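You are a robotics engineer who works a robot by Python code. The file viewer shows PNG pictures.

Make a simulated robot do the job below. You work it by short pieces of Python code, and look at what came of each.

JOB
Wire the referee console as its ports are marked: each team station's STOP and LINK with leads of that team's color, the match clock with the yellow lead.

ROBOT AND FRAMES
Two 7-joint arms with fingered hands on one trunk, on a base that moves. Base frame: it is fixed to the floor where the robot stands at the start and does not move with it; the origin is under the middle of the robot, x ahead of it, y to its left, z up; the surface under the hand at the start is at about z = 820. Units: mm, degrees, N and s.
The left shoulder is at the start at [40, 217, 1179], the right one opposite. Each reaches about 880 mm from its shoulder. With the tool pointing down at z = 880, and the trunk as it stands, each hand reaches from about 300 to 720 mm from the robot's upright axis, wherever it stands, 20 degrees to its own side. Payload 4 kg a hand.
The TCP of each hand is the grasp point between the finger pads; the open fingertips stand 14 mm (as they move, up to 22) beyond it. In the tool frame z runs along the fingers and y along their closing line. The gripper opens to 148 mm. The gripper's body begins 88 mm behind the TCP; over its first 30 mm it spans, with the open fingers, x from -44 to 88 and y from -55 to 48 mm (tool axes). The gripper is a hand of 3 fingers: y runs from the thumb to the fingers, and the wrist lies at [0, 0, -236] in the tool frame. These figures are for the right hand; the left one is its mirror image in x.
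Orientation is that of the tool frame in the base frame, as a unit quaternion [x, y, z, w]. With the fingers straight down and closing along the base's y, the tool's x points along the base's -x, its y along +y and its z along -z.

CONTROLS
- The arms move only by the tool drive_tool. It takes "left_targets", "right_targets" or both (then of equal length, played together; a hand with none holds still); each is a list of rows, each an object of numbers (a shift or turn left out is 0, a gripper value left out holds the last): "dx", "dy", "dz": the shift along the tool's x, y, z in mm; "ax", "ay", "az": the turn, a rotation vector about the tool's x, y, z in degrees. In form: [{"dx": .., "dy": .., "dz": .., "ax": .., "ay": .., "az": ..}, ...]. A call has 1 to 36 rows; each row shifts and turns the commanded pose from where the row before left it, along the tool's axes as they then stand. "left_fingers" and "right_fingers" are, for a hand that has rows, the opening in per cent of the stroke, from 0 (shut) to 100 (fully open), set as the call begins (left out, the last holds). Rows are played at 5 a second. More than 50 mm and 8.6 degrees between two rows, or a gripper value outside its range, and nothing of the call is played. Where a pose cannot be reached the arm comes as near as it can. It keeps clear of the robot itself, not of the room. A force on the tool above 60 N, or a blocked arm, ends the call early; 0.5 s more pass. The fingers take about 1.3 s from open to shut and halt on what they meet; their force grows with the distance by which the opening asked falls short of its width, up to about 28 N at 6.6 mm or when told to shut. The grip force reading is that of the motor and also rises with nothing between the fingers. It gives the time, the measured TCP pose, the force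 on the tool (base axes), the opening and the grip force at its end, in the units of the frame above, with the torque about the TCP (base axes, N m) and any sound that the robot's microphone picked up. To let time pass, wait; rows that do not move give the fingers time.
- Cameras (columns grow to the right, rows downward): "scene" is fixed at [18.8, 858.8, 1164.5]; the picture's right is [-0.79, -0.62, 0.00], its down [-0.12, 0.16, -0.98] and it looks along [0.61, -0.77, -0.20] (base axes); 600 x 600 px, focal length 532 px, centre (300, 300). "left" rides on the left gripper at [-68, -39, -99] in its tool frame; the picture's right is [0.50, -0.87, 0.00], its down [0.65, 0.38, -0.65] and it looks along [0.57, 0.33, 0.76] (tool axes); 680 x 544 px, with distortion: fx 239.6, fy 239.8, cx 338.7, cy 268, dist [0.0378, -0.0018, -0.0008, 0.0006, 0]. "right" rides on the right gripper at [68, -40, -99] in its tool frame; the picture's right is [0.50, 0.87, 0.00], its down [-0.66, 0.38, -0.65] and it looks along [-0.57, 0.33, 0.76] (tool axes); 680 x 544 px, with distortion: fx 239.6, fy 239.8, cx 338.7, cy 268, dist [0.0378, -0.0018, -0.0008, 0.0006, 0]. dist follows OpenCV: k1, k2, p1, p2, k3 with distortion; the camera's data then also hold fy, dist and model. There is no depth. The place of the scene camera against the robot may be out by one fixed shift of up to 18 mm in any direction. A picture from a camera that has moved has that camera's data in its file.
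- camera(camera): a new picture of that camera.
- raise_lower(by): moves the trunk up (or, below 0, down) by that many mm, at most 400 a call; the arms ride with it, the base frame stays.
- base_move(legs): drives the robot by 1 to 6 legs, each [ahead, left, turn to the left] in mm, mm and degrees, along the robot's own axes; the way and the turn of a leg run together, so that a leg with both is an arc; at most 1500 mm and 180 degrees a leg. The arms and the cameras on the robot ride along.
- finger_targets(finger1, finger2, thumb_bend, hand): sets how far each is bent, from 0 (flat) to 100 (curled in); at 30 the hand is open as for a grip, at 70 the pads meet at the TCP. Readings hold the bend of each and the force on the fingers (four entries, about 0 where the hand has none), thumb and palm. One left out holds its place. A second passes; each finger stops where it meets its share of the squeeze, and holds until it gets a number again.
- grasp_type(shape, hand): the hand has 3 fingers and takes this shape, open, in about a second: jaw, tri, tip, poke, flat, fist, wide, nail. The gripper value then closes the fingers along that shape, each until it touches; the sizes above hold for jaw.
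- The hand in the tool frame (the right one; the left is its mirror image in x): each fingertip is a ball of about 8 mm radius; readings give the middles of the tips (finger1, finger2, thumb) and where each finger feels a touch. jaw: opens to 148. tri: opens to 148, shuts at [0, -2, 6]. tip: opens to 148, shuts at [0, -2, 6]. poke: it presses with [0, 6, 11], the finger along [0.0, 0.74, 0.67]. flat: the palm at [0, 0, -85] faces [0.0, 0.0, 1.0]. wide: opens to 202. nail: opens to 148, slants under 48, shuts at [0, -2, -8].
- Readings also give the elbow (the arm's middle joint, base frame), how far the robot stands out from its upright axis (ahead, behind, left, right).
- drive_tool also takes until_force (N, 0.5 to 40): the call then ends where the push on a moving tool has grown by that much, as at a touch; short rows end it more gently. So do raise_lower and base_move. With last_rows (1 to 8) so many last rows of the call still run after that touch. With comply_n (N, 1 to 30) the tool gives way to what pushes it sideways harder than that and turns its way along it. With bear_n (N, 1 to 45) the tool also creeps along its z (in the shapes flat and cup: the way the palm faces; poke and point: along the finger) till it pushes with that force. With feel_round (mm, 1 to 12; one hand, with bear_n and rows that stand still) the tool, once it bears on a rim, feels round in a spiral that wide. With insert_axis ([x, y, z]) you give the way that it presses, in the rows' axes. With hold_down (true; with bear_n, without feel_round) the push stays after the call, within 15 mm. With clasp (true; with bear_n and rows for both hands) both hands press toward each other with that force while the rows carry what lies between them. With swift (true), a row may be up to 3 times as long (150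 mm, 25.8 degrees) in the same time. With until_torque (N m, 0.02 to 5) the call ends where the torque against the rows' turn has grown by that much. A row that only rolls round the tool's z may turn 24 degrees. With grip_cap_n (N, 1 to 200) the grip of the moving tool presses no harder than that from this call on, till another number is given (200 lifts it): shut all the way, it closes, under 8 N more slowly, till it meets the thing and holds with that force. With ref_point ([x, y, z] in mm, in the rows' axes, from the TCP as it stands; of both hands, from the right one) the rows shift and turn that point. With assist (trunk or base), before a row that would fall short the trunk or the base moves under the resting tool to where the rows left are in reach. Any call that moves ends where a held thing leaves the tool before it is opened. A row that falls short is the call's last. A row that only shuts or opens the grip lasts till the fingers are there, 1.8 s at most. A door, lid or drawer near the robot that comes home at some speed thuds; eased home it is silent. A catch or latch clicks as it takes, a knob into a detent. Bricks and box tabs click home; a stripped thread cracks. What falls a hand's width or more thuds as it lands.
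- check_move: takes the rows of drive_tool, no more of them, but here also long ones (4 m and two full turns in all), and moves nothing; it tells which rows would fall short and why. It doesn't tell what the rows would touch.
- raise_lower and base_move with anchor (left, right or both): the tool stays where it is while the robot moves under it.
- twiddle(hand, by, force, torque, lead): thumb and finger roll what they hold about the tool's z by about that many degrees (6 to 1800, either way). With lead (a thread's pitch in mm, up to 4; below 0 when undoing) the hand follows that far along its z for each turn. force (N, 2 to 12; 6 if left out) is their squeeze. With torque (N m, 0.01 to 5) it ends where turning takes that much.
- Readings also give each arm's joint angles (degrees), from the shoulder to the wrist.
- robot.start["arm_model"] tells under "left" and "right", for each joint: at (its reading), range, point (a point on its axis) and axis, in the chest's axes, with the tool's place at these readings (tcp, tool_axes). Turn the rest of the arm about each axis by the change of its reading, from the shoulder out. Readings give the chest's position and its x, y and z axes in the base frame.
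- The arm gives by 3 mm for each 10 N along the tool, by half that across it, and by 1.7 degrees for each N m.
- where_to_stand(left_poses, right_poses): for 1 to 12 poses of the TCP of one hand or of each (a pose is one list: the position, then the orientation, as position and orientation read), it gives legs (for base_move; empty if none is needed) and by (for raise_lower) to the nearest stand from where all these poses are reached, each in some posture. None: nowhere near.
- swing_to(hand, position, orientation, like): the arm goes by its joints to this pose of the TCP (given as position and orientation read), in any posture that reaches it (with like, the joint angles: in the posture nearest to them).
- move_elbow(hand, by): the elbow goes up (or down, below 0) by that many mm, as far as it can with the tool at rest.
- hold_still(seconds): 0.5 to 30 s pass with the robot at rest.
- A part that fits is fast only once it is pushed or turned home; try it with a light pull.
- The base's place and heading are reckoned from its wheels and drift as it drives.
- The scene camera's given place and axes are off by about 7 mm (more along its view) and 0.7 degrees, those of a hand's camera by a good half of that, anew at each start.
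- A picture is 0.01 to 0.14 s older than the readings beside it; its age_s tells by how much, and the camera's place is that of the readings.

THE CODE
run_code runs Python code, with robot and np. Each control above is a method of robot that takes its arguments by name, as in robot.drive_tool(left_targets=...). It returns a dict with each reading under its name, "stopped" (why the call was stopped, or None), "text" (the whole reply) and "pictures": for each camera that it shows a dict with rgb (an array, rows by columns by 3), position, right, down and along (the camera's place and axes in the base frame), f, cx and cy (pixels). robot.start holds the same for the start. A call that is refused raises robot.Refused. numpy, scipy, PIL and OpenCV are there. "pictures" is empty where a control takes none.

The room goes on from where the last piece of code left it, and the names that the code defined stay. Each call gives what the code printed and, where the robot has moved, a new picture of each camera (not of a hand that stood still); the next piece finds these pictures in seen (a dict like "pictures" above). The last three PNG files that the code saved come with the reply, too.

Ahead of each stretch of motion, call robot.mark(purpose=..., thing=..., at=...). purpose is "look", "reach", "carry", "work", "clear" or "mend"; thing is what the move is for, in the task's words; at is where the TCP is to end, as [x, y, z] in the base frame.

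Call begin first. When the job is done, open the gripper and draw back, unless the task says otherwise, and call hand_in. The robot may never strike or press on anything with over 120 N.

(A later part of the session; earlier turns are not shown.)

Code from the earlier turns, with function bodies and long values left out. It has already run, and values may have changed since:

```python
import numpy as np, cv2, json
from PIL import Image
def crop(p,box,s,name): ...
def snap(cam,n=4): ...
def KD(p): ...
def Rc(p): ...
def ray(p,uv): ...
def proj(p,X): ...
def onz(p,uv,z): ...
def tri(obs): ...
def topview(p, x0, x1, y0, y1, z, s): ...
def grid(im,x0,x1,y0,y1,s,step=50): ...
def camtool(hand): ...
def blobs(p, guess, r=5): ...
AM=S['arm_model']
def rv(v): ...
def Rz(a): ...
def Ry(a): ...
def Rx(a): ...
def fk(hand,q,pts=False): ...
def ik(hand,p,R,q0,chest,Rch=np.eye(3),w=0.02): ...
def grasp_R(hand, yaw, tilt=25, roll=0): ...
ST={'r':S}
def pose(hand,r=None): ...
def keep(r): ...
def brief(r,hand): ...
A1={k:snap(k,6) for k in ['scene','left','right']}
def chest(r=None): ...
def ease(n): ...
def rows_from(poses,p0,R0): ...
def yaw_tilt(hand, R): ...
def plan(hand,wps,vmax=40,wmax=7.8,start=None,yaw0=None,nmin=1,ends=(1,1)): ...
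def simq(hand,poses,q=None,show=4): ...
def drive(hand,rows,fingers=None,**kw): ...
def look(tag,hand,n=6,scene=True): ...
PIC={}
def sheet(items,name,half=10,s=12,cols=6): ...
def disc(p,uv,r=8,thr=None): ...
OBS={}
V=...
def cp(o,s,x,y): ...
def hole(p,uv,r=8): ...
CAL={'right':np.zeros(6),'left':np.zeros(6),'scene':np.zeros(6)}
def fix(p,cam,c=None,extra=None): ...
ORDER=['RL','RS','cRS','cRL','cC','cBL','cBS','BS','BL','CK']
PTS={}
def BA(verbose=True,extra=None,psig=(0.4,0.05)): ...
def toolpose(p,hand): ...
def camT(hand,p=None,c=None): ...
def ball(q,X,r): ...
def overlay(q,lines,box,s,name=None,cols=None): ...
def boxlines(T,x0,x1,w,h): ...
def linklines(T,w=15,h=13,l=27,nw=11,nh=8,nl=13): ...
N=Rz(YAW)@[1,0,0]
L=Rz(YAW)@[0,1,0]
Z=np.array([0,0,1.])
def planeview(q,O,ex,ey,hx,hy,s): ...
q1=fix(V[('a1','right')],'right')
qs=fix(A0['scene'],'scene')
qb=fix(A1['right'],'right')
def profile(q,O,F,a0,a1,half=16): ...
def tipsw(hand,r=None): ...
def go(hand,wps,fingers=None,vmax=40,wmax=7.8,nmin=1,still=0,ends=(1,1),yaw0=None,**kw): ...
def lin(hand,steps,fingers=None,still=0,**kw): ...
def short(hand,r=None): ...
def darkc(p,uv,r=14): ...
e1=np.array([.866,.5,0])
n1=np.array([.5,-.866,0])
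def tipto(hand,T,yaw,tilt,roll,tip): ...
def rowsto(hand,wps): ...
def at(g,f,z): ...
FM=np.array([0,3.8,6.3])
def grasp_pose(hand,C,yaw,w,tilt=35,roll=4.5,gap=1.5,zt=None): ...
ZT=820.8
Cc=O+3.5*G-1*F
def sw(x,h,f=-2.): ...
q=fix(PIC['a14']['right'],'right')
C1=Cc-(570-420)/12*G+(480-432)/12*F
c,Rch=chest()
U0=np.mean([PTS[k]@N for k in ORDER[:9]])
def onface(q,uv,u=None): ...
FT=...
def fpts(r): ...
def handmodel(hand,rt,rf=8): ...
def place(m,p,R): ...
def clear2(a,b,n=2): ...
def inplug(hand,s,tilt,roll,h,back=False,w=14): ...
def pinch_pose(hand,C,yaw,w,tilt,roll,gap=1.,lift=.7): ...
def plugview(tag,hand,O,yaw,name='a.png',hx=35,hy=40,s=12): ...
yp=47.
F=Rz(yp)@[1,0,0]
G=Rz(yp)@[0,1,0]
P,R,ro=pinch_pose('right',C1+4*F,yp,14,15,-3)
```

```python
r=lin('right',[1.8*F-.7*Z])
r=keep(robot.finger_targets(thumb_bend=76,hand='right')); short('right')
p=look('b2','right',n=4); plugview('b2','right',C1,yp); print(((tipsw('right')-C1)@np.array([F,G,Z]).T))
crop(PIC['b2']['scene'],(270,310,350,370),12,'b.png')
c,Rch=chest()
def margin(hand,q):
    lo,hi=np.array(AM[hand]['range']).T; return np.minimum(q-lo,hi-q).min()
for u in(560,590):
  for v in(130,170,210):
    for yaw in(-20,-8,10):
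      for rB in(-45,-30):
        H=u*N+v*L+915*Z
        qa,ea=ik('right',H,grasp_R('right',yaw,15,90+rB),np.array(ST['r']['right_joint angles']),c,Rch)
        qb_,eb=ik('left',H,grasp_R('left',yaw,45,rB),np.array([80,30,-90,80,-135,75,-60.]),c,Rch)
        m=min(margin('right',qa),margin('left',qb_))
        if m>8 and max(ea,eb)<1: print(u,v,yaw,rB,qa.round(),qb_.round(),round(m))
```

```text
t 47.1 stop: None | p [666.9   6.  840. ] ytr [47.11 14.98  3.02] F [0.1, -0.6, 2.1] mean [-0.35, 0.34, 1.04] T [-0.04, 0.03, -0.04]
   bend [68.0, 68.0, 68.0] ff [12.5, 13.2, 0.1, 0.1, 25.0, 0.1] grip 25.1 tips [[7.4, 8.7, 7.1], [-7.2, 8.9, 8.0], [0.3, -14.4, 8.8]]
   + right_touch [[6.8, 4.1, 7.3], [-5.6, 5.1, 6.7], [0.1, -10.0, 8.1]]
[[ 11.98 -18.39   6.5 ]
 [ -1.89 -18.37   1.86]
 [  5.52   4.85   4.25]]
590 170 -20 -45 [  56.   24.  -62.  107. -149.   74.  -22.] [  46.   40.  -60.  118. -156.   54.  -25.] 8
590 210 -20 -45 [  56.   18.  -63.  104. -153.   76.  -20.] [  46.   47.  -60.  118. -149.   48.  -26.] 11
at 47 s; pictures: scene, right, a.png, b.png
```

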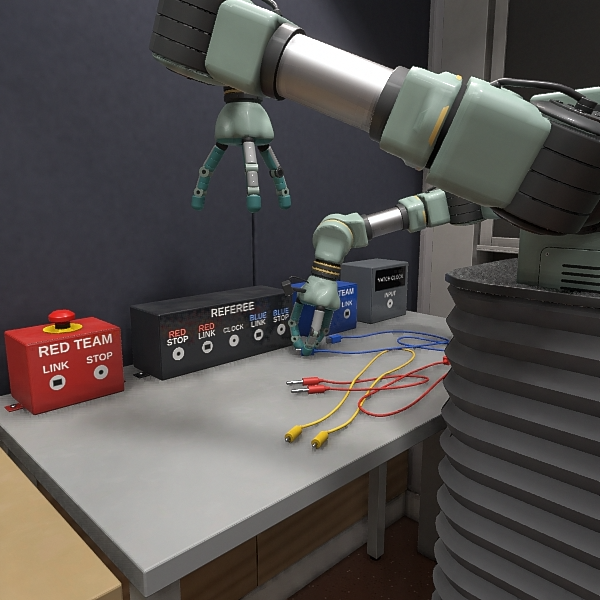

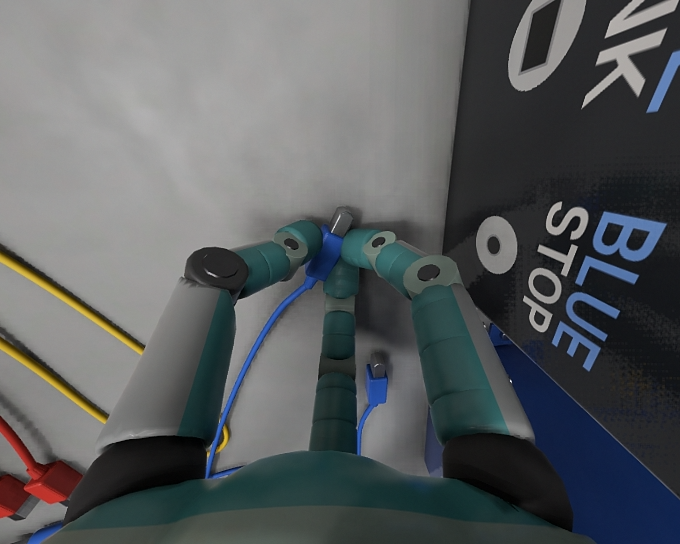

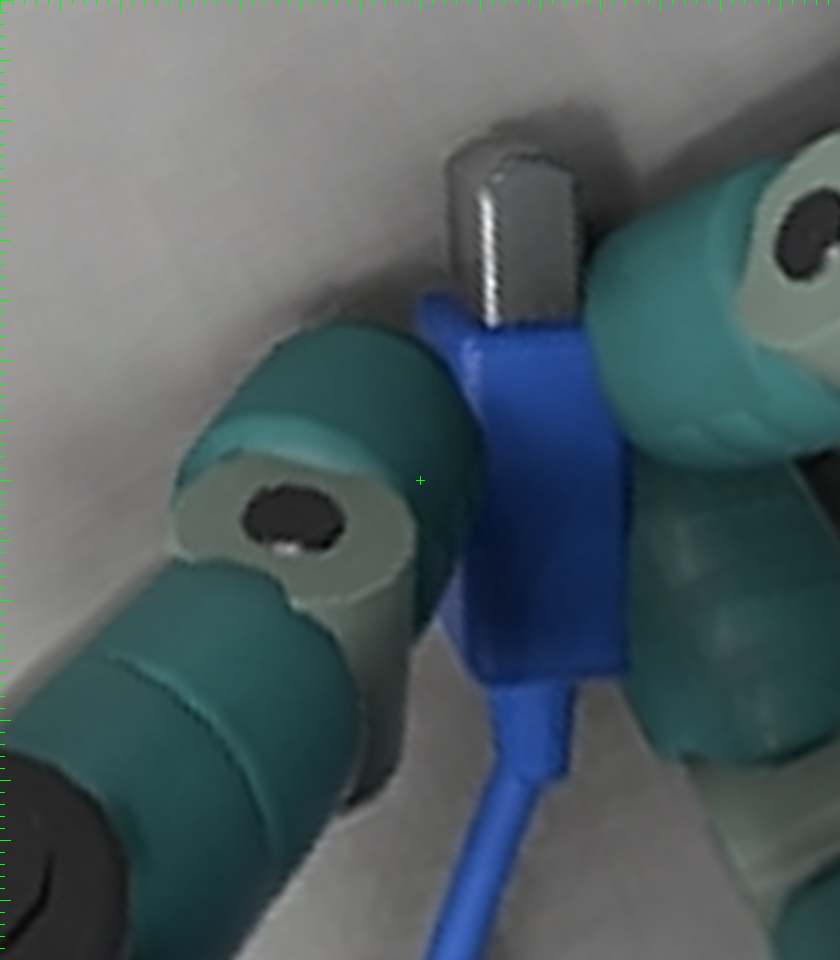

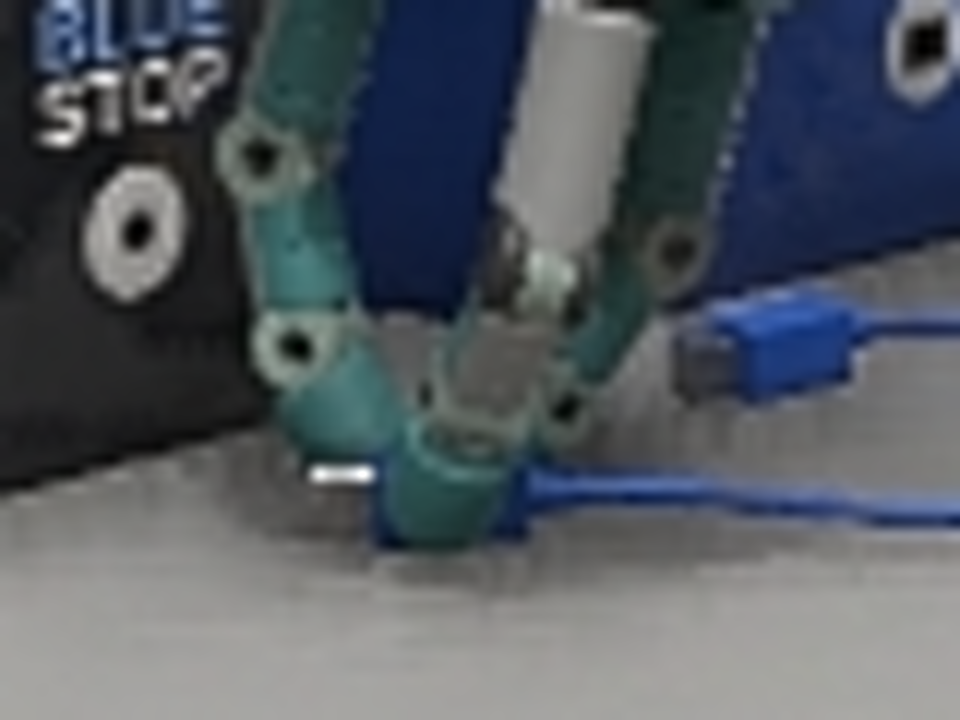

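```python
def inv(T): return (-T[1].T@T[0],T[1].T)
def mul(*Ts):
    p,R=np.zeros(3),np.eye(3)
    for q_,Q in Ts: p,R=p+R@q_,R@Q
    return p,R
def wp(hand,T,ref):
    y,t,ro=yaw_tilt(hand,T[1]); y+=360*round((ref-y)/360); return (T[0],y,t,ro)
# plug (origin: middle of the body's front face) in the right tool
TW=(C1+14.3*F-6.8*G+.3*Z,Rz(yp)@Rx(3)); 
PA=mul(inv(toolpose(PIC['b2']['right'],'right')),TW); print(PA[0],yaw_tilt('right',PA[1].T))
LKU=dict(w=14,h=14.6,l=28,nw=8.4,nh=11.8,nl=12.5)
overlay(camT('right',PIC['b2']['right']),linklines(PA,**LKU),(295,195,375,300),9,'a.png')
best=[]
qa0=np.array(ST['r']['right_joint angles'])
for u in(570,600):
  for v in(150,200):
    for yaw in(-20,-8):
      for pit in(0,15,25):
       for rB in(-45,):
        Tp=(u*N+v*L+925*Z,Rz(yaw)@Ry(pit)@Rx(rB))
        TA=mul(Tp,(np.zeros(3),Rx(90)),inv(PA)); TB=mul(Tp,inplug('left',20,45,0,1.5))
        qa,ea=ik('right',*TA,qa0,c,Rch); qb_,eb=ik('left',*TB,np.array([70,35,-80,90,-135,70,-50.]),c,Rch)
        m=min(margin('right',qa),margin('left',qb_))
        if m>10 and max(ea,eb)<1: print(u,v,yaw,pit,qa.round(),qb_.round(),round(m))
```

```text
[ 7.51 -3.58 13.77] (np.float64(0.14813251582416737), np.float64(15.08613535061), np.float64(-0.06603544901373029))
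570 150 -20 15 [  65.   32.  -69.  108. -126.   69.  -15.] [  57.   41.  -66.  123. -146.   69.  -20.] 18
570 150 -20 25 [  73.   32.  -78.  101. -107.   63.  -17.] [  64.   39.  -68.  117. -135.   74.  -22.] 27
570 150 -8 25 [ 80.  30. -87.  91. -87.  62. -40.] [  62.   36.  -67.  123. -151.   83.   -7.] 13
570 200 -20 15 [  64.   24.  -68.  105. -133.   74.  -13.] [  57.   49.  -65.  123. -138.   63.  -24.] 21
570 200 -20 25 [  71.   25.  -75.   98. -114.   67.  -13.] [  64.   47.  -68.  118. -128.   70.  -27.] 26
570 200 -8 25 [ 79.  24. -86.  89. -92.  62. -35.] [  61.   45.  -65.  124. -145.   78.  -10.] 19
600 150 -20 15 [  69.   31.  -73.  100. -119.   65.  -19.] [  59.   39.  -66.  116. -142.   66.  -24.] 22
600 150 -20 25 [  76.   30.  -82.   93. -100.   61.  -23.] [  65.   37.  -68.  110. -131.   72.  -27.] 33
600 150 -8 25 [ 80.  27. -87.  83. -84.  65. -47.] [  63.   35.  -67.  116. -148.   80.  -10.] 16
600 200 -20 0 [  58.   21.  -63.  107. -151.   77.  -20.] [  45.   48.  -58.  121. -149.   50.  -26.] 13
600 200 -20 15 [  67.   23.  -71.   98. -126.   69.  -17.] [  59.   47.  -65.  116. -134.   61.  -28.] 28
600 200 -20 25 [  74.   23.  -79.   90. -107.   63.  -19.] [  65.   45.  -68.  111. -124.   69.  -32.] 33
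600 200 -8 25 [ 80.  21. -86.  80. -87.  64. -43.] [  62.   43.  -66.  117. -141.   75.  -14.] 23
at 47 s; pictures: a.png
```

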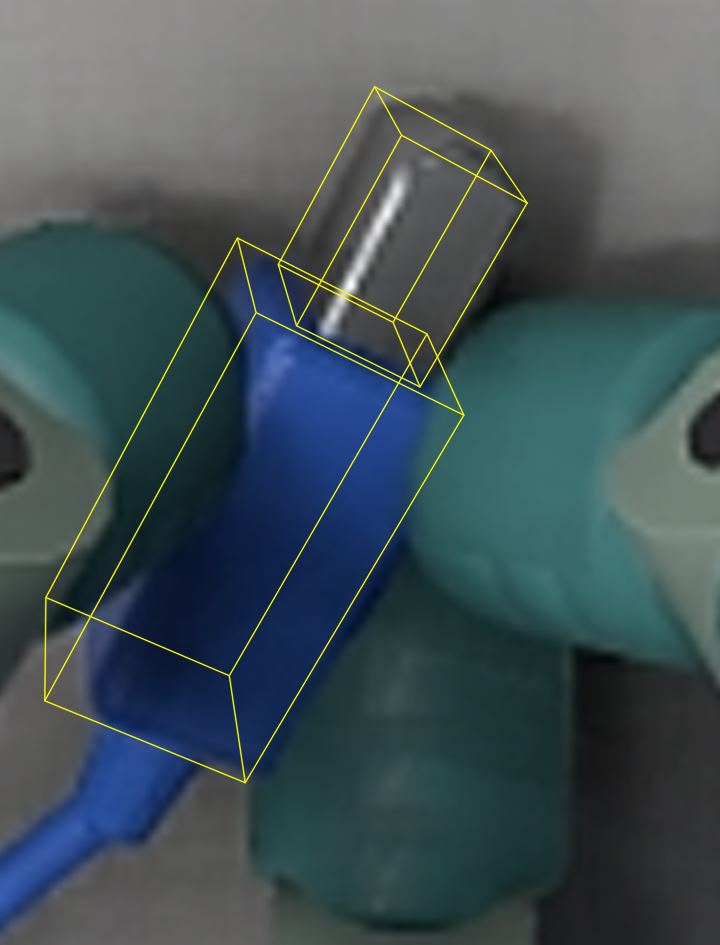

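```python
def go2(wl,wr,lf=None,rf=None,vmax=30,wmax=7.,still=0,check=False,**kw):
    n=max(len(plan('left',wl,vmax,wmax)[1]),len(plan('right',wr,vmax,wmax)[1]))
    pl,rl=plan('left',wl,vmax,wmax,nmin=n); pr,rr=plan('right',wr,vmax,wmax,nmin=n)
    rl+=[dict(dx=0.)]*still; rr+=[dict(dx=0.)]*still
    if check:
        print(len(rl),robot.check_move(left_targets=rl,right_targets=rr)['text']); return pl,pr
    a=dict(left_targets=rl,right_targets=rr)
    if lf is not None: a['left_fingers']=lf
    if rf is not None: a['right_fingers']=rf
    return keep(robot.drive_tool(**a,**kw))
PA=(PA[0]+[0,.9,0],PA[1])
TpH=(600*N+190*L+925*Z,Rz(-20)@Ry(15)@Rx(-45))
TA=mul(TpH,(np.zeros(3),Rx(90)),inv(PA)); TB=mul(TpH,inplug('left',20,45,0,1.5))
pre=(TB[0]-55*TB[1][:,2]+3*TB[1][:,1]*1,TB[1])
p0,_=pose('right')
wr=[(p0+[-3,3,22],45,15,4),(p0*.5+TA[0]*.5+[0,-5,22],15,8,25),wp('right',TA,0)]
wl=[wp('left',pre,0)]
print(wr[-1],wl[-1])
pl,pr=go2(wl,wr,check=True)
print([clear2(place(handmodel('left',24,24),*a),place(handmodel('right',15),*b),1) for a,b in zip(pl,pr)][-4:])
print(robot.check_move(left_targets=rows_from([pre,TB],*pose('left')),right_targets=rows_from([TA,TA],*pose('right')))['text'])
```

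```text
(array([608.15, 102.51, 933.71]), np.float64(-34.28916760572866), np.float64(-5.515973040958136), np.float64(43.070043185319406)) (array([581.76, 165.15, 964.1 ]), np.float64(-5.489181300930135), np.float64(24.246429016315197), np.float64(-43.07951714187092))
15 every row is in reach
left fingertips at the last pose, as now bent (base frame): [[650.0, 204.0, 955.0], [517.0, 177.0, 913.0], [574.0, 101.0, 1018.0]]
right fingertips at the last pose, as now bent (base frame): [[613.0, 98.0, 920.0], [600.0, 105.0, 921.0], [616.0, 116.0, 936.0]]
[[(('thnail', 'th2'), 49.5)], [(('thnail', 'th2'), 41.4)], [(('thnail', 'th1'), 33.0)], [(('thnail', 'th1'), 28.6)]]
every row is in reach
left fingertips at the last pose, as now bent (base frame): [[669.0, 166.0, 921.0], [536.0, 139.0, 878.0], [594.0, 63.0, 983.0]]
right fingertips at the last pose, as now bent (base frame): [[613.0, 97.0, 920.0], [600.0, 104.0, 921.0], [616.0, 116.0, 936.0]]
at 47 s; pictures: scene
```

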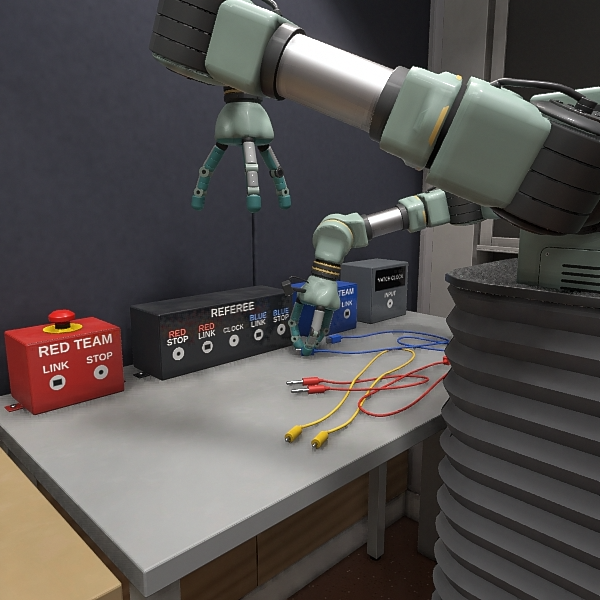

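```python
robot.mark(purpose='carry',thing='blue LINK plug, to the left hand for its quarter roll',at=[float(a) for a in TA[0]])
r=go2(wl,wr,lf=18)
r=keep(robot.finger_targets(finger1=70,finger2=70,thumb_bend=58,hand='left')); short('left'); short('right')
look('b3','left',n=4); PIC['b3r']={}; look('b3r','right',n=4,scene=False)
crop(PIC['b3']['left'],(220,120,460,320),5,'a.png'); crop(PIC['b3r']['right'],(220,140,460,340),5,'b.png')
```

```text
t 52.6 stop: None | p [577.7 164.2 965.5] ytr [ -5.77  24.13 -43.16] F [-0.6, 0.4, -0.9] mean [0.18, -0.07, 0.06] T [-0.01, -0.03, -0.02]
   bend [70.0, 69.0, 57.0] ff [0.1, 0.1, 0.1, 0.0, 0.0, 0.1] grip 0.1 tips [[-6.5, 3.5, 6.0], [7.6, 4.1, 6.1], [0.6, -32.2, 6.2]]
   + right_touch [[6.8, 4.8, 7.0], [-6.2, 5.4, 6.9], [0.0, -9.7, 8.1]]
t 52.6 stop: None | p [609.3 101.5 932.6] ytr [-34.4   -5.49  43.12] F [-0.7, -0.1, 0.2] mean [0.15, -0.32, -0.45] T [-0.03, 0.0, -0.01]
   bend [68.0, 68.0, 68.0] ff [13.1, 13.6, 0.1, 0.0, 24.7, 0.0] grip 25.6 tips [[7.4, 8.7, 7.1], [-6.1, 8.7, 6.7], [0.3, -15.5, 7.5]]
   + right_touch [[6.8, 4.8, 7.0], [-6.2, 5.4, 6.9], [0.0, -9.7, 8.1]]
at 53 s; pictures: scene, right, left, a.png, b.png
```

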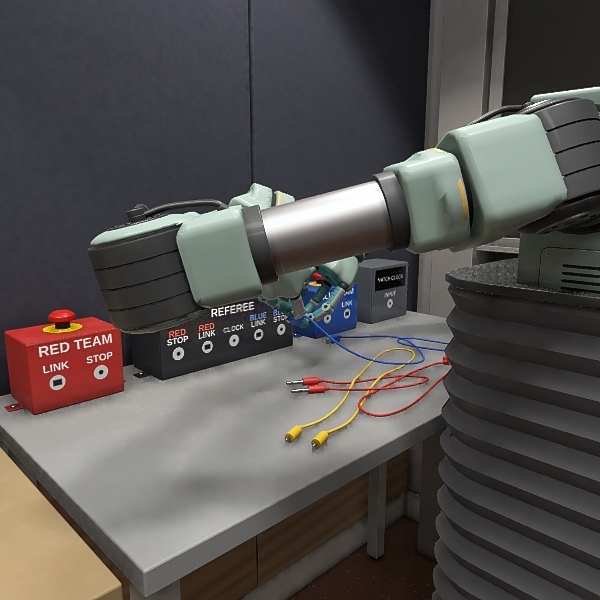

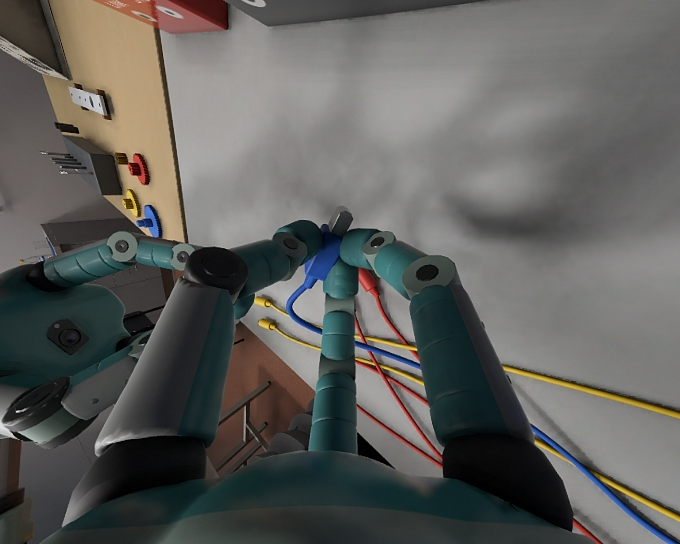

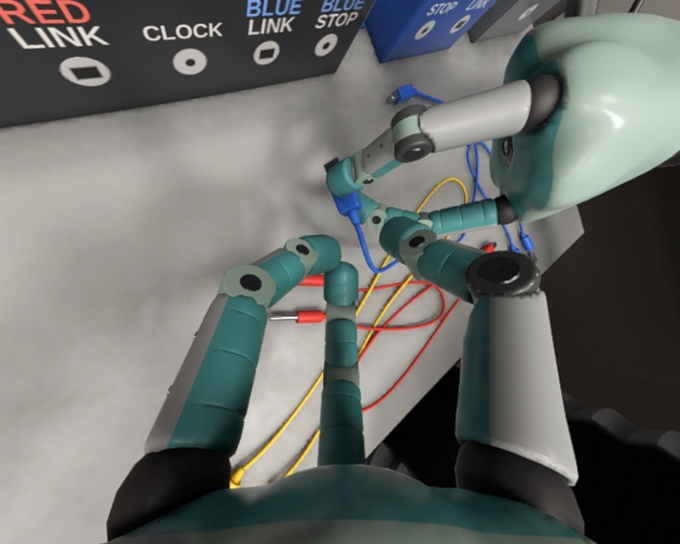

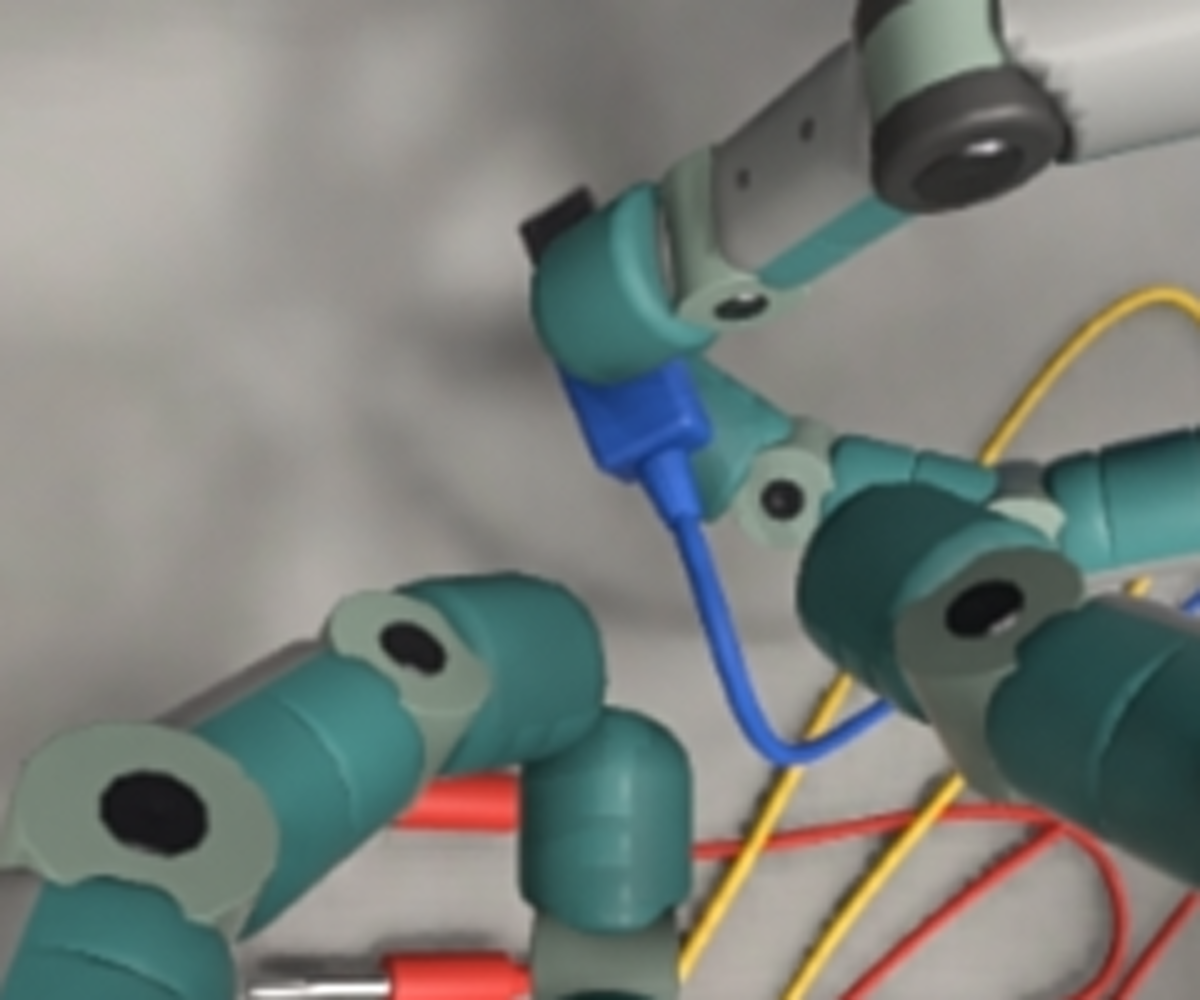

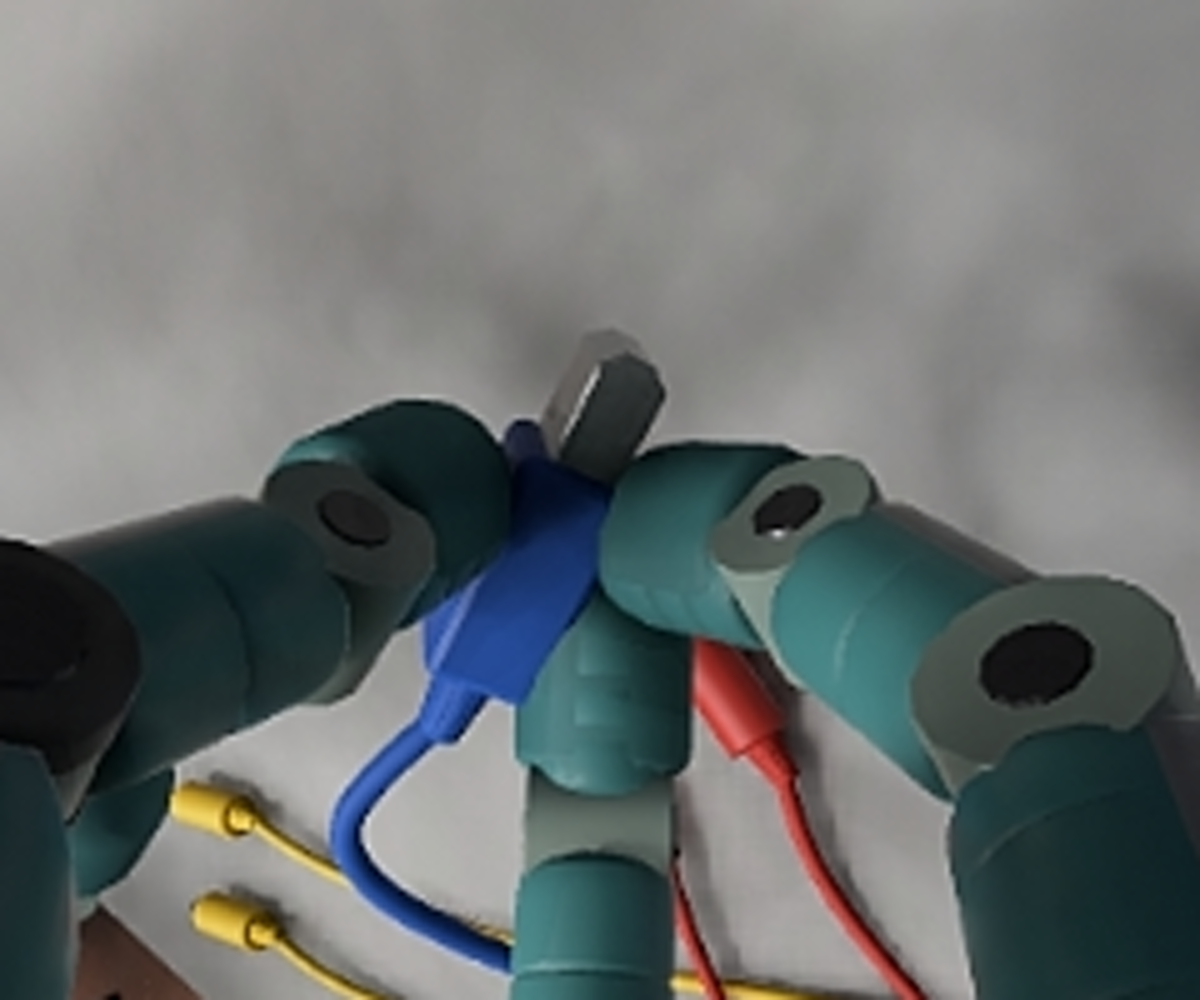

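```python
KIND=dict(RL='L',cRL='L',cBL='L',BL='L',RS='J',cRS='J',cBS='J',BS='J',cC='C',CK='C')
def templ(kind,s=6,h=13):
    a=np.arange(-h,h+1e-6,1/s); A_,B_=np.meshgrid(a,a); r=np.hypot(A_,B_)
    t=np.where(r<12,1.,0.25)
    if kind=='L': t[(abs(A_)<6.75)&(abs(B_)<4.75)]=0.1
    else: t[r<(3.9 if kind=='J' else 3.5)]=0.1
    return cv2.GaussianBlur(t.astype(np.float32),(0,0),s*.5)
def rect(q,O,h,s):
    a=np.arange(-h,h+1e-6,1/s); A_,B_=np.meshgrid(a,a)
    W=O-A_[...,None]*L-B_[...,None]*Z; uv=proj(q,W.reshape(-1,3)).astype(np.float32)
    return cv2.remap(q['rgb'],uv[:,0].reshape(A_.shape),uv[:,1].reshape(A_.shape),cv2.INTER_CUBIC)
def sockobs(q,n,O=None,search=9):
    O=PTS[n] if O is None else O; s=6
    Xc=Rc(q).T@(O-q['position'])
    if Xc[2]<.3*np.linalg.norm(Xc): return None
    uv=proj(q,O)[0]; H_,W_=q['rgb'].shape[:2]
    if not(4<uv[0]<W_-4 and 4<uv[1]<H_-4): return None
    im=rect(q,O,13+search,s).astype(np.float32).min(2)
    m=cv2.matchTemplate(im,templ(KIND[n],s),cv2.TM_CCOEFF_NORMED); _,sc_,_,(x,y)=cv2.minMaxLoc(m)
    dx=dy=0
    if 0<x<m.shape[1]-1 and 0<y<m.shape[0]-1:
        dx=.5*(m[y,x-1]-m[y,x+1])/(m[y,x-1]-2*m[y,x]+m[y,x+1]); dy=.5*(m[y-1,x]-m[y+1,x])/(m[y-1,x]-2*m[y,x]+m[y+1,x])
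    X_=O-((x+dx)/s-search)*L-((y+dy)/s-search)*Z
    return proj(q,X_)[0],sc_,X_
def addview(tag,hand,thr=.85):
    k=(tag,hand); V[k]=PIC[tag][hand] if k not in V else V[k]; q=fix(V[k],hand); got={}
    for n in ORDER:
        o=sockobs(q,n)
        if o and o[1]>thr: got[n]=o[0]; print(tag,hand,n,round(o[1],2),((o[2]-PTS[n])@np.array([L,Z]).T))
    if got: OBS.setdefault(k,{}).update(got)
for t in('a1','a2','a3','a5','a8','a12','a13','a14','b1'): addview(t,'right')
addview('b3','left',.8); addview('base1','left',.8)
HUB={'right':[hole(A1['right'],uv,22) for uv in [(141,184),(112,253),(513,185),(536,255)]]}
sheet([(A1['right'],uv,'r') for uv in [(141,184),(112,253),(513,185),(536,255)]]+[(A1['left'],uv,'l') for uv in [(524,200),(543,272),(162,200),(143,271)]],'a.png',half=36,s=4,cols=4)
```

```text
a1 right BS 0.98 [ 0.51 -0.38]
a2 right cBS 0.98 [-0.2   0.01]
a2 right BL 0.98 [ 0.37 -0.33]
a3 right cBS 0.98 [-1.09  0.62]
a3 right BL 0.96 [-0.36  1.06]
a5 right cBS 0.98 [-0.44  0.49]
a5 right BL 0.99 [0.48 0.17]
a8 right cBS 0.98 [-0.07 -0.69]
a8 right BL 0.99 [ 0.73 -0.46]
a12 right cBS 0.98 [0.37 0.28]
a12 right BS 0.98 [1.72 0.58]
a12 right BL 0.97 [2.42 0.31]
a12 right CK 0.95 [4.97 0.9 ]
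a13 right cBS 0.97 [ 0.07 -1.79]
a13 right BS 0.97 [-1.73 -1.54]
a13 right BL 0.97 [-2.58 -1.85]
a13 right CK 0.94 [-4.26 -1.26]
a14 right cBS 0.98 [-0.23  0.01]
b1 right cBS 0.96 [1.7  2.25]
b3 left cRL 0.98 [ 0.87 -3.6 ]
b3 left cC 0.99 [ 0.39 -3.21]
b3 left cBL 0.98 [ 0.03 -3.02]
b3 left cBS 0.97 [-0.17 -2.57]
b3 left BS 0.95 [-0.56 -1.86]
b3 left BL 0.9 [-0.59 -2.23]
b3 left CK 0.85 [-0.17 -1.52]
base1 left RS 0.87 [ 0.86 -1.31]
base1 left cRS 0.92 [ 0.54 -1.55]
at 53 s; pictures: a.png
```

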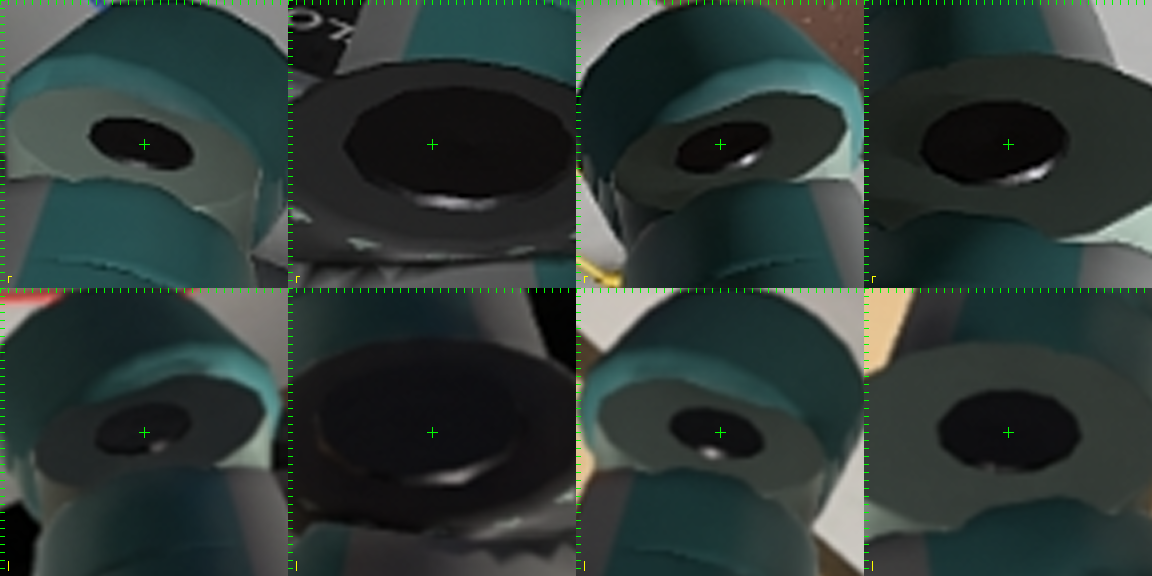

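```python
HB={'right':np.array([(140.3,184),(118.5,253.5),(514,185.7),(532.7,254.8)]),'left':np.array([(523.8,199.5),(539.3,270),(161,200.2),(143.5,270.8)])}
def hubres(c,X):
    qs_={h:camT(h,c=c[h]) for h in HB}; res=[]
    # each hub: rays of both cameras (left mirrored) and of both fingers (finger1 mirrored onto the thumb) must meet, about 8.3 mm off the finger's plane
    for j in(0,1):
        pts=[]
        for h in HB:
            m=np.array([1 if h=='right' else -1,1,1.])
            o,d=ray(qs_[h],HB[h][j]); o=o*m; d=d*m; P_=o+d*(8.3-o[0])/d[0]; pts.append((-P_[1],P_[2]))
            o,d=ray(qs_[h],HB[h][2+j]); o=o*m; d=d*m; P_=o+d*(8.3-o@n1)/(d@n1); pts.append((P_@e1,P_[2]))
        pts=np.array(pts); res.append(((pts-pts.mean(0))/[.4,.6]).ravel())
    return np.concatenate(res)
X=BA(extra=hubres,psig=(.7,.08)); print(hubres(CAL,None))
d=PTS['RL']-PTS['BL']; YAW=np.degrees(np.arctan2(-d[0],d[1])); print(YAW); N=Rz(YAW)@[1,0,0]; L=Rz(YAW)@[0,1,0]
TAm=toolpose(PIC['b3r']['right'],'right'); TPw=mul(TAm,PA)
ql=fix(PIC['b3']['left'],'left'); qr=fix(PIC['b3r']['right'],'right')
Image.fromarray(np.hstack([overlay(ql,linklines(TPw,**LKU),(310,145,385,240),9),overlay(qr,linklines(TPw,**LKU),(290,200,365,295),9)])).save('a.png')
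```

```text
('start', 'scene') {'pl1': (-0.8, -0.1), 'pl2': (-0.6, -0.0)}
('start', 'right') {}
('base1', 'right') {'scC': (-0.3, 1.0), 'scB': (-0.7, 0.6)}
('a1', 'right') {'cBFR': (0.6, 0.2), 'bTFL': (-0.3, -0.5), 'bTBL': (-0.3, -0.6), 'pl1': (0.5, -0.5)}
('base1', 'left') {}
('a2', 'right') {'bTBL': (-0.0, 0.6), 'pl1': (-0.9, 0.1)}
('a3', 'right') {'scC': (-0.2, 0.9)}
('a5', 'right') {}
('a8', 'right') {}
('a12', 'right') {}
('a13', 'right') {}
('a14', 'right') {}
('b1', 'right') {}
('b3', 'left') {}
cost 23.800862923292136 156
right [ 3.01 -0.61  0.53  0.06  0.42 -0.01] +- [0.35 0.55 0.95 0.08 0.08 0.08]
left [-0.88 -4.84 -2.23  0.2   0.03  0.1 ] +- [0.4  0.58 1.04 0.14 0.13 0.1 ]
scene [ 2.4   7.19 -3.66 -0.14  0.23 -0.05] +- [4.65 6.18 3.49 0.3  0.22 0.28]
odo [-0.27  0.52 -0.11]
{('start', 'right'): [0.03, -0.03, 0.03, 0.01, -0.0, 0.01], ('base1', 'right'): [0.26, 0.41, 0.13, -0.04, 0.02, -0.07], ('a1', 'right'): [0.59, 0.02, -0.13, -0.01, 0.04, -0.0], ('base1', 'left'): [0.24, -0.06, -0.01, 0.0, 0.02, 0.0], ('a2', 'right'): [0.06, 0.46, -0.02, -0.02, 0.0, -0.02], ('a3', 'right'): [-0.43, -0.72, 0.62, 0.05, -0.03, 0.06], ('a5', 'right'): [-0.55, 0.06, 0.15, -0.02, -0.02, -0.03], ('a8', 'right'): [-0.04, 0.47, -0.37, 0.0, 0.0, 0.06], ('a12', 'right'): [-0.68, 0.14, -0.36, -0.02, -0.0, 0.02], ('a13', 'right'): [1.08, -0.79, -0.11, 0.04, 0.02, -0.02], ('a14', 'right'): [-0.24, -0.38, -0.13, 0.01, -0.01, -0.01], ('b1', 'right'): [-0.69, 0.09, 0.43, -0.0, -0.02, -0.0], ('b3', 'left'): [0.28, -0.15, -0.33, 0.01, -0.0, 0.02]}
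RL [799.13 473.59 864.63] +- [1.12 1.03 0.95]
RS [789.6  404.43 864.66] +- [0.97 0.86 0.94]
cRS [769.98 259.04 864.66] +- [0.71 0.59 0.91]
cRL [761.45 195.65 864.63] +- [0.59 0.5  0.89]
cC [752.91 132.27 864.6 ] +- [0.51 0.44 0.87]
cBL [744.36  68.88 864.57] +- [0.44 0.41 0.86]
cBS [735.81   5.49 864.53] +- [0.42 0.41 0.86]
BS [ 715.94 -140.21  864.74] +- [0.51 0.53 0.9 ]
BL [ 706.56 -209.77  864.69] +- [0.58 0.6  0.91]
CK [ 683.04 -382.74  864.93] +- [0.8  2.22 1.08]
bBFL [ 723.31 -101.78  820.15] +- [ 4.9   1.52 10.02]
bTBL [ 827.86 -115.72  933.87] +- [2.15 0.89 1.4 ]
bTFL [ 723.23 -101.83  932.25] +- [1.74 0.72 1.53]
cBFR [732.24 -30.16 821.77] +- [2.54 1.23 4.09]
pl1 [633.64 -99.19 827.76] +- [0.73 0.59 1.84]
pl2 [ 670.34 -110.94  828.41] +- [1.   0.85 1.9 ]
scB [776.99 -95.73 824.94] +- [1.61 0.56 1.85]
scC [783.69 -49.91 823.78] +- [1.52 0.61 1.74]
[ 0.3  -0.17 -0.75  0.5   0.74 -0.76 -0.29  0.44  0.1   0.15  0.12 -0.24 -0.52  0.11  0.3  -0.02]
-7.7142061370726545
at 53 s; pictures: a.png
```

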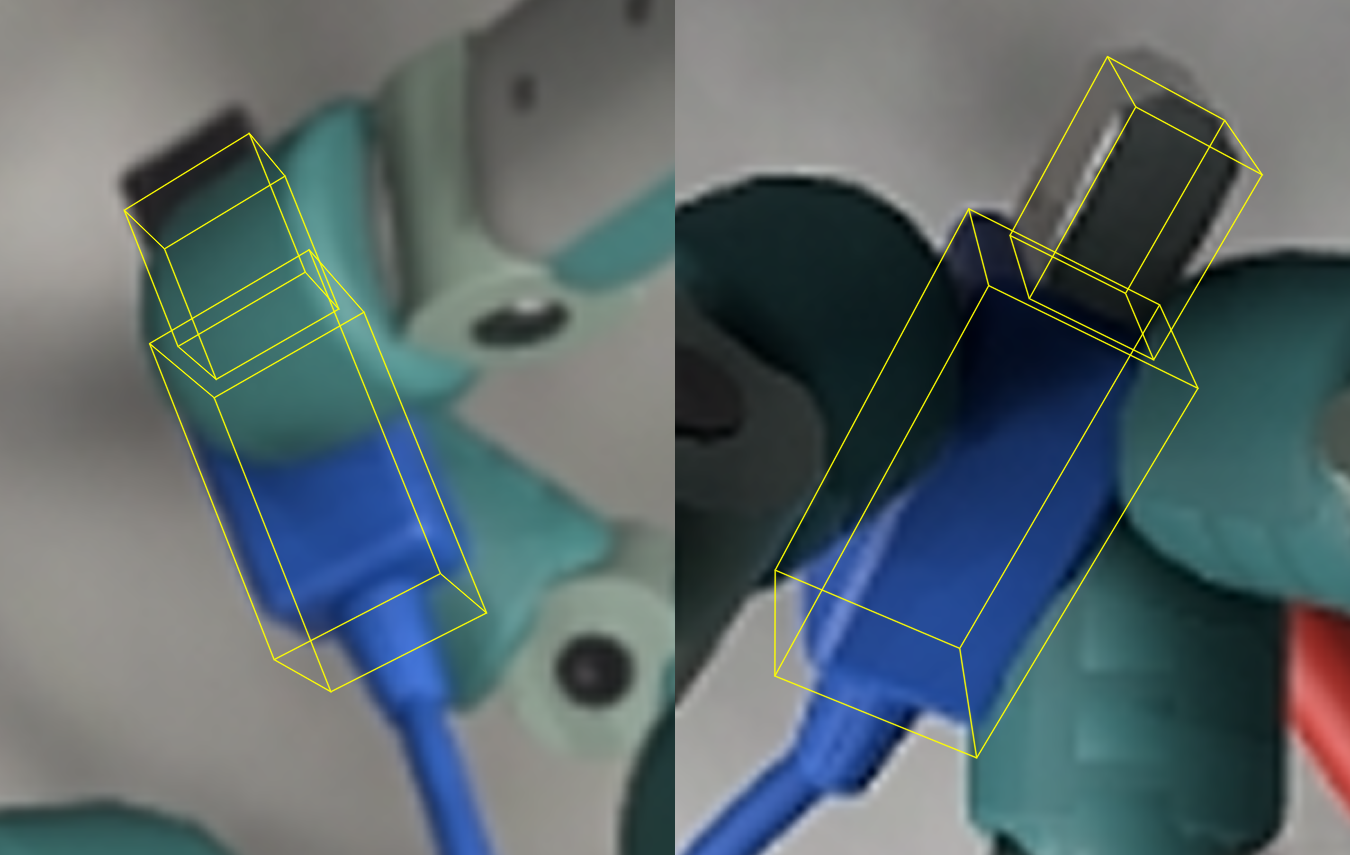

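```python
tip,res=tri([(ql,np.array([310,145])+np.array([179,145])/9),(qr,np.array([290,200])+np.array([483,74])/9)]); print(tip,res)
tail,res=tri([(ql,np.array([310,145])+np.array([415,700])/9),(qr,np.array([290,200])+np.array([153,772])/9)]); print(tail,res,np.linalg.norm(tip-tail))
print('in model frame',TPw[1].T@(tip-TPw[0]),TPw[1].T@(tail-TPw[0]))
def reaxis(R,ax):
    ax=ax/np.linalg.norm(ax); w=np.cross(R[:,0],ax); return rv(w/np.linalg.norm(w)*np.arcsin(np.linalg.norm(w)))@R
Rn=reaxis(TPw[1],tip-tail); TPw2=(tip-12.8*Rn[:,0],Rn)
LKU=dict(w=14,h=14.4,l=27.5,nw=8.4,nh=11.8,nl=12.8)
Image.fromarray(np.hstack([overlay(ql,linklines(TPw2,**LKU),(310,145,385,240),9),overlay(qr,linklines(TPw2,**LKU),(290,200,365,295),9)])).save('a.png')
print(mul(inv(TAm),TPw2)[0]); print(ST['r']['left_elbow'],ST['r']['left_joint angles'])
TpB=mul(TPw2,(np.zeros(3),Rx(-90)))
def gripmodel(hand):
    # hand model with the fingers where the readings put them
    t=np.array(ST['r'][hand+'_fingertips']); m,l=handmodel(hand,-t[2,1],8); m=m.copy()
    for i,a in enumerate(l):
        if a[0]=='f':
            k=np.clip((m[i,2]+92)/98,0,1); m[i,1]+=k*(t[:2,1].mean()-4)
    return m,l
a=place(gripmodel('right'),*TAm)
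for sB in(19.5,20.5):
  for hB in(0,1.5):
    TB=mul(TpB,inplug('left',sB,45,0,hB)); print(sB,hB,clear2(a,place(handmodel('left',21),*TB),3),[clear2(a,place(handmodel('left',32),TB[0]+2.5*TB[1][:,1]-d*TB[1][:,2],TB[1]),1)[0] for d in(0,10,20,35)])
```

```text
[634.64 105.96 921.35] [array([0.78, 0.89]), array([-0.15, -1.61])]
[588.3  119.99 932.35] [array([1.37, 0.87]), array([ 0.07, -1.97])] 49.65114537439688
in model frame [14.56  3.01  0.36] [-34.98  -0.21   1.14]
[ 9.4  -4.85 13.7 ]
[390.1, 577.3, 1092.3] [65.3, 54.4, -68.9, 124.3, -129.2, 60.0, -24.4]
19.5 0 [(('f-0', 'th0'), 0.5), (('thnail', 'f-0'), 1.1), (('f+0', 'thnail'), 2.9)] [(('thnail', 'f-0'), 3.3), (('th0', 'th0'), 4.9), (('th1', 'th0'), 6.4), (('th1', 'thnail'), 11.6)]
19.5 1.5 [(('thnail', 'f-0'), 0.7), (('f-0', 'th0'), 1.7), (('f-nail', 'f+nail'), 2.2)] [(('thnail', 'f-0'), 2.9), (('th0', 'th0'), 4.0), (('th1', 'th0'), 5.7), (('th1', 'thnail'), 11.2)]
20.5 0 [(('f-0', 'th0'), 0.3), (('thnail', 'f-0'), 1.6), (('f-nail', 'f+nail'), 3.6)] [(('thnail', 'f-0'), 3.6), (('th0', 'th0'), 5.6), (('th1', 'th0'), 7.2), (('th1', 'thnail'), 12.5)]
20.5 1.5 [(('thnail', 'f-0'), 1.2), (('f-0', 'th0'), 1.5), (('f-nail', 'f+nail'), 2.8)] [(('thnail', 'f-0'), 3.3), (('th0', 'th0'), 4.7), (('th1', 'th0'), 6.6), (('th1', 'thnail'), 12.2)]
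at 53 s; pictures: a.png
```

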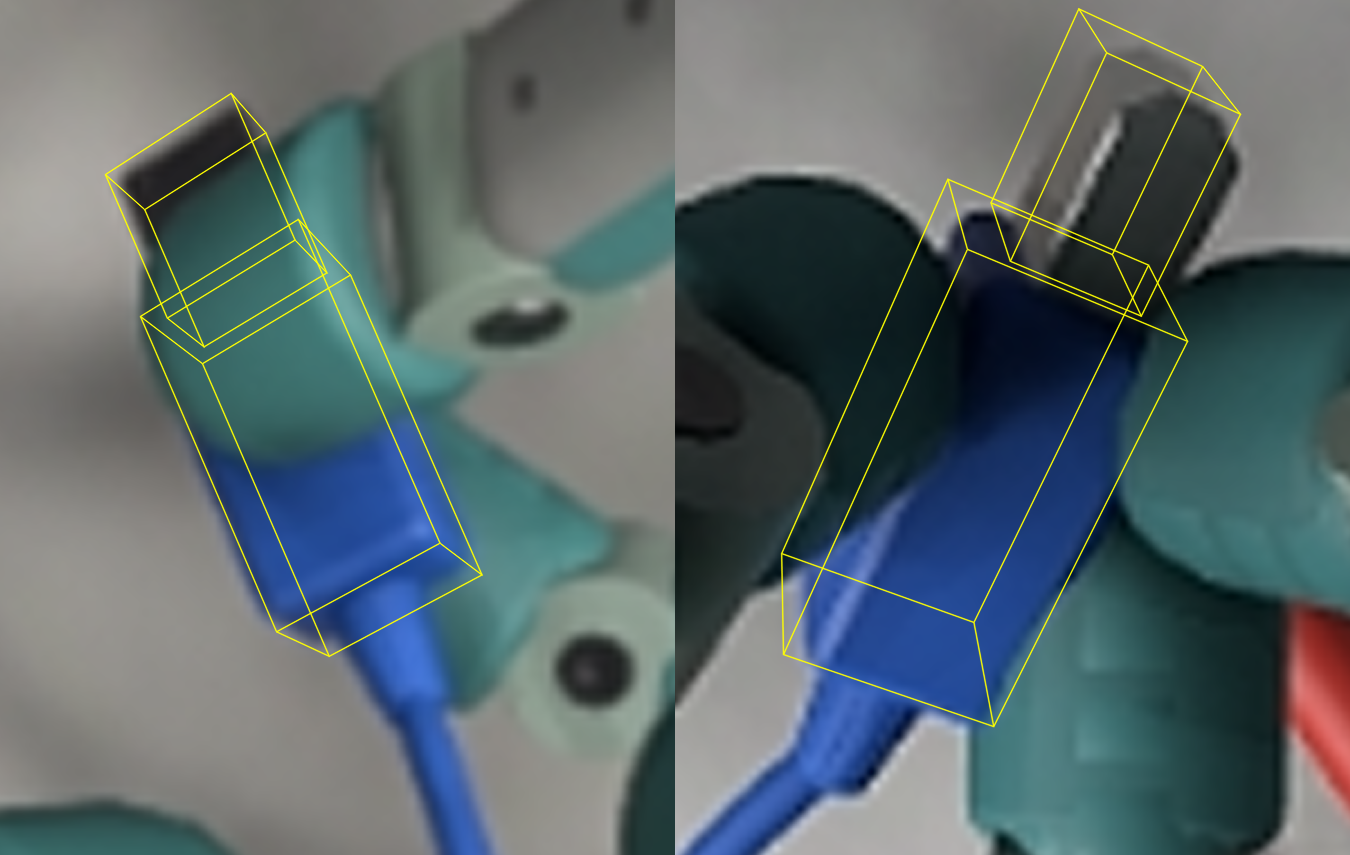

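```python
TPw=mul(TAm,PA,(np.array([2,.7,.4]),np.eye(3))); TpB=mul(TPw,(np.zeros(3),Rx(-90)))
TB=mul(TpB,inplug('left',20,45,0,1.)); 
robot.mark(purpose='reach',thing='blue LINK plug, held out by the right hand',at=[float(a) for a in TB[0]])
r=go('left',[wp('left',(TB[0]+3*TB[1][:,1]-14*TB[1][:,2],TB[1]),0)],vmax=12,still=1,until_force=4.); short('left')
look('b4','left',n=4,scene=False); look('b4r','right',n=4,scene=False)
ql=fix(PIC['b4']['left'],'left'); qr=fix(PIC['b4r']['right'],'right')
tl=tipsw('left')
Image.fromarray(np.hstack([overlay(ql,linklines(TPw,**LKU)+[ball(ql,t,6.7) for t in tl],(290,165,400,300),6),overlay(qr,linklines(TPw,**LKU)+[ball(qr,t,6.7) for t in tl],(255,190,365,325),6)])).save('a.png')
print((tl-TpB[0])@TpB[1])
```

```text
t 55.1 stop: None | p [597.8 139.  934. ] ytr [ -5.17  23.98 -43.  ] F [-0.5, -0.1, 0.3] mean None T [-0.03, -0.01, -0.01]
   bend [69.0, 69.0, 57.0] ff [0.0, 0.1, 0.0, 0.0, 0.1, 0.1] grip 0.0 tips [[-8.2, 4.0, 6.2], [7.1, 3.7, 6.5], [0.6, -32.2, 6.2]]
   + right_touch [[6.8, 4.1, 7.0], [-6.6, 5.5, 7.2], [-0.3, -10.1, 7.9]]
   + left joints allow a turn about the tool's z of [220.0, -240.0]
[[-24.97  16.74  16.97]
 [-35.58  16.33   5.94]
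 [-30.88 -19.52  10.8 ]]
at 55 s; pictures: scene, left, a.png
```

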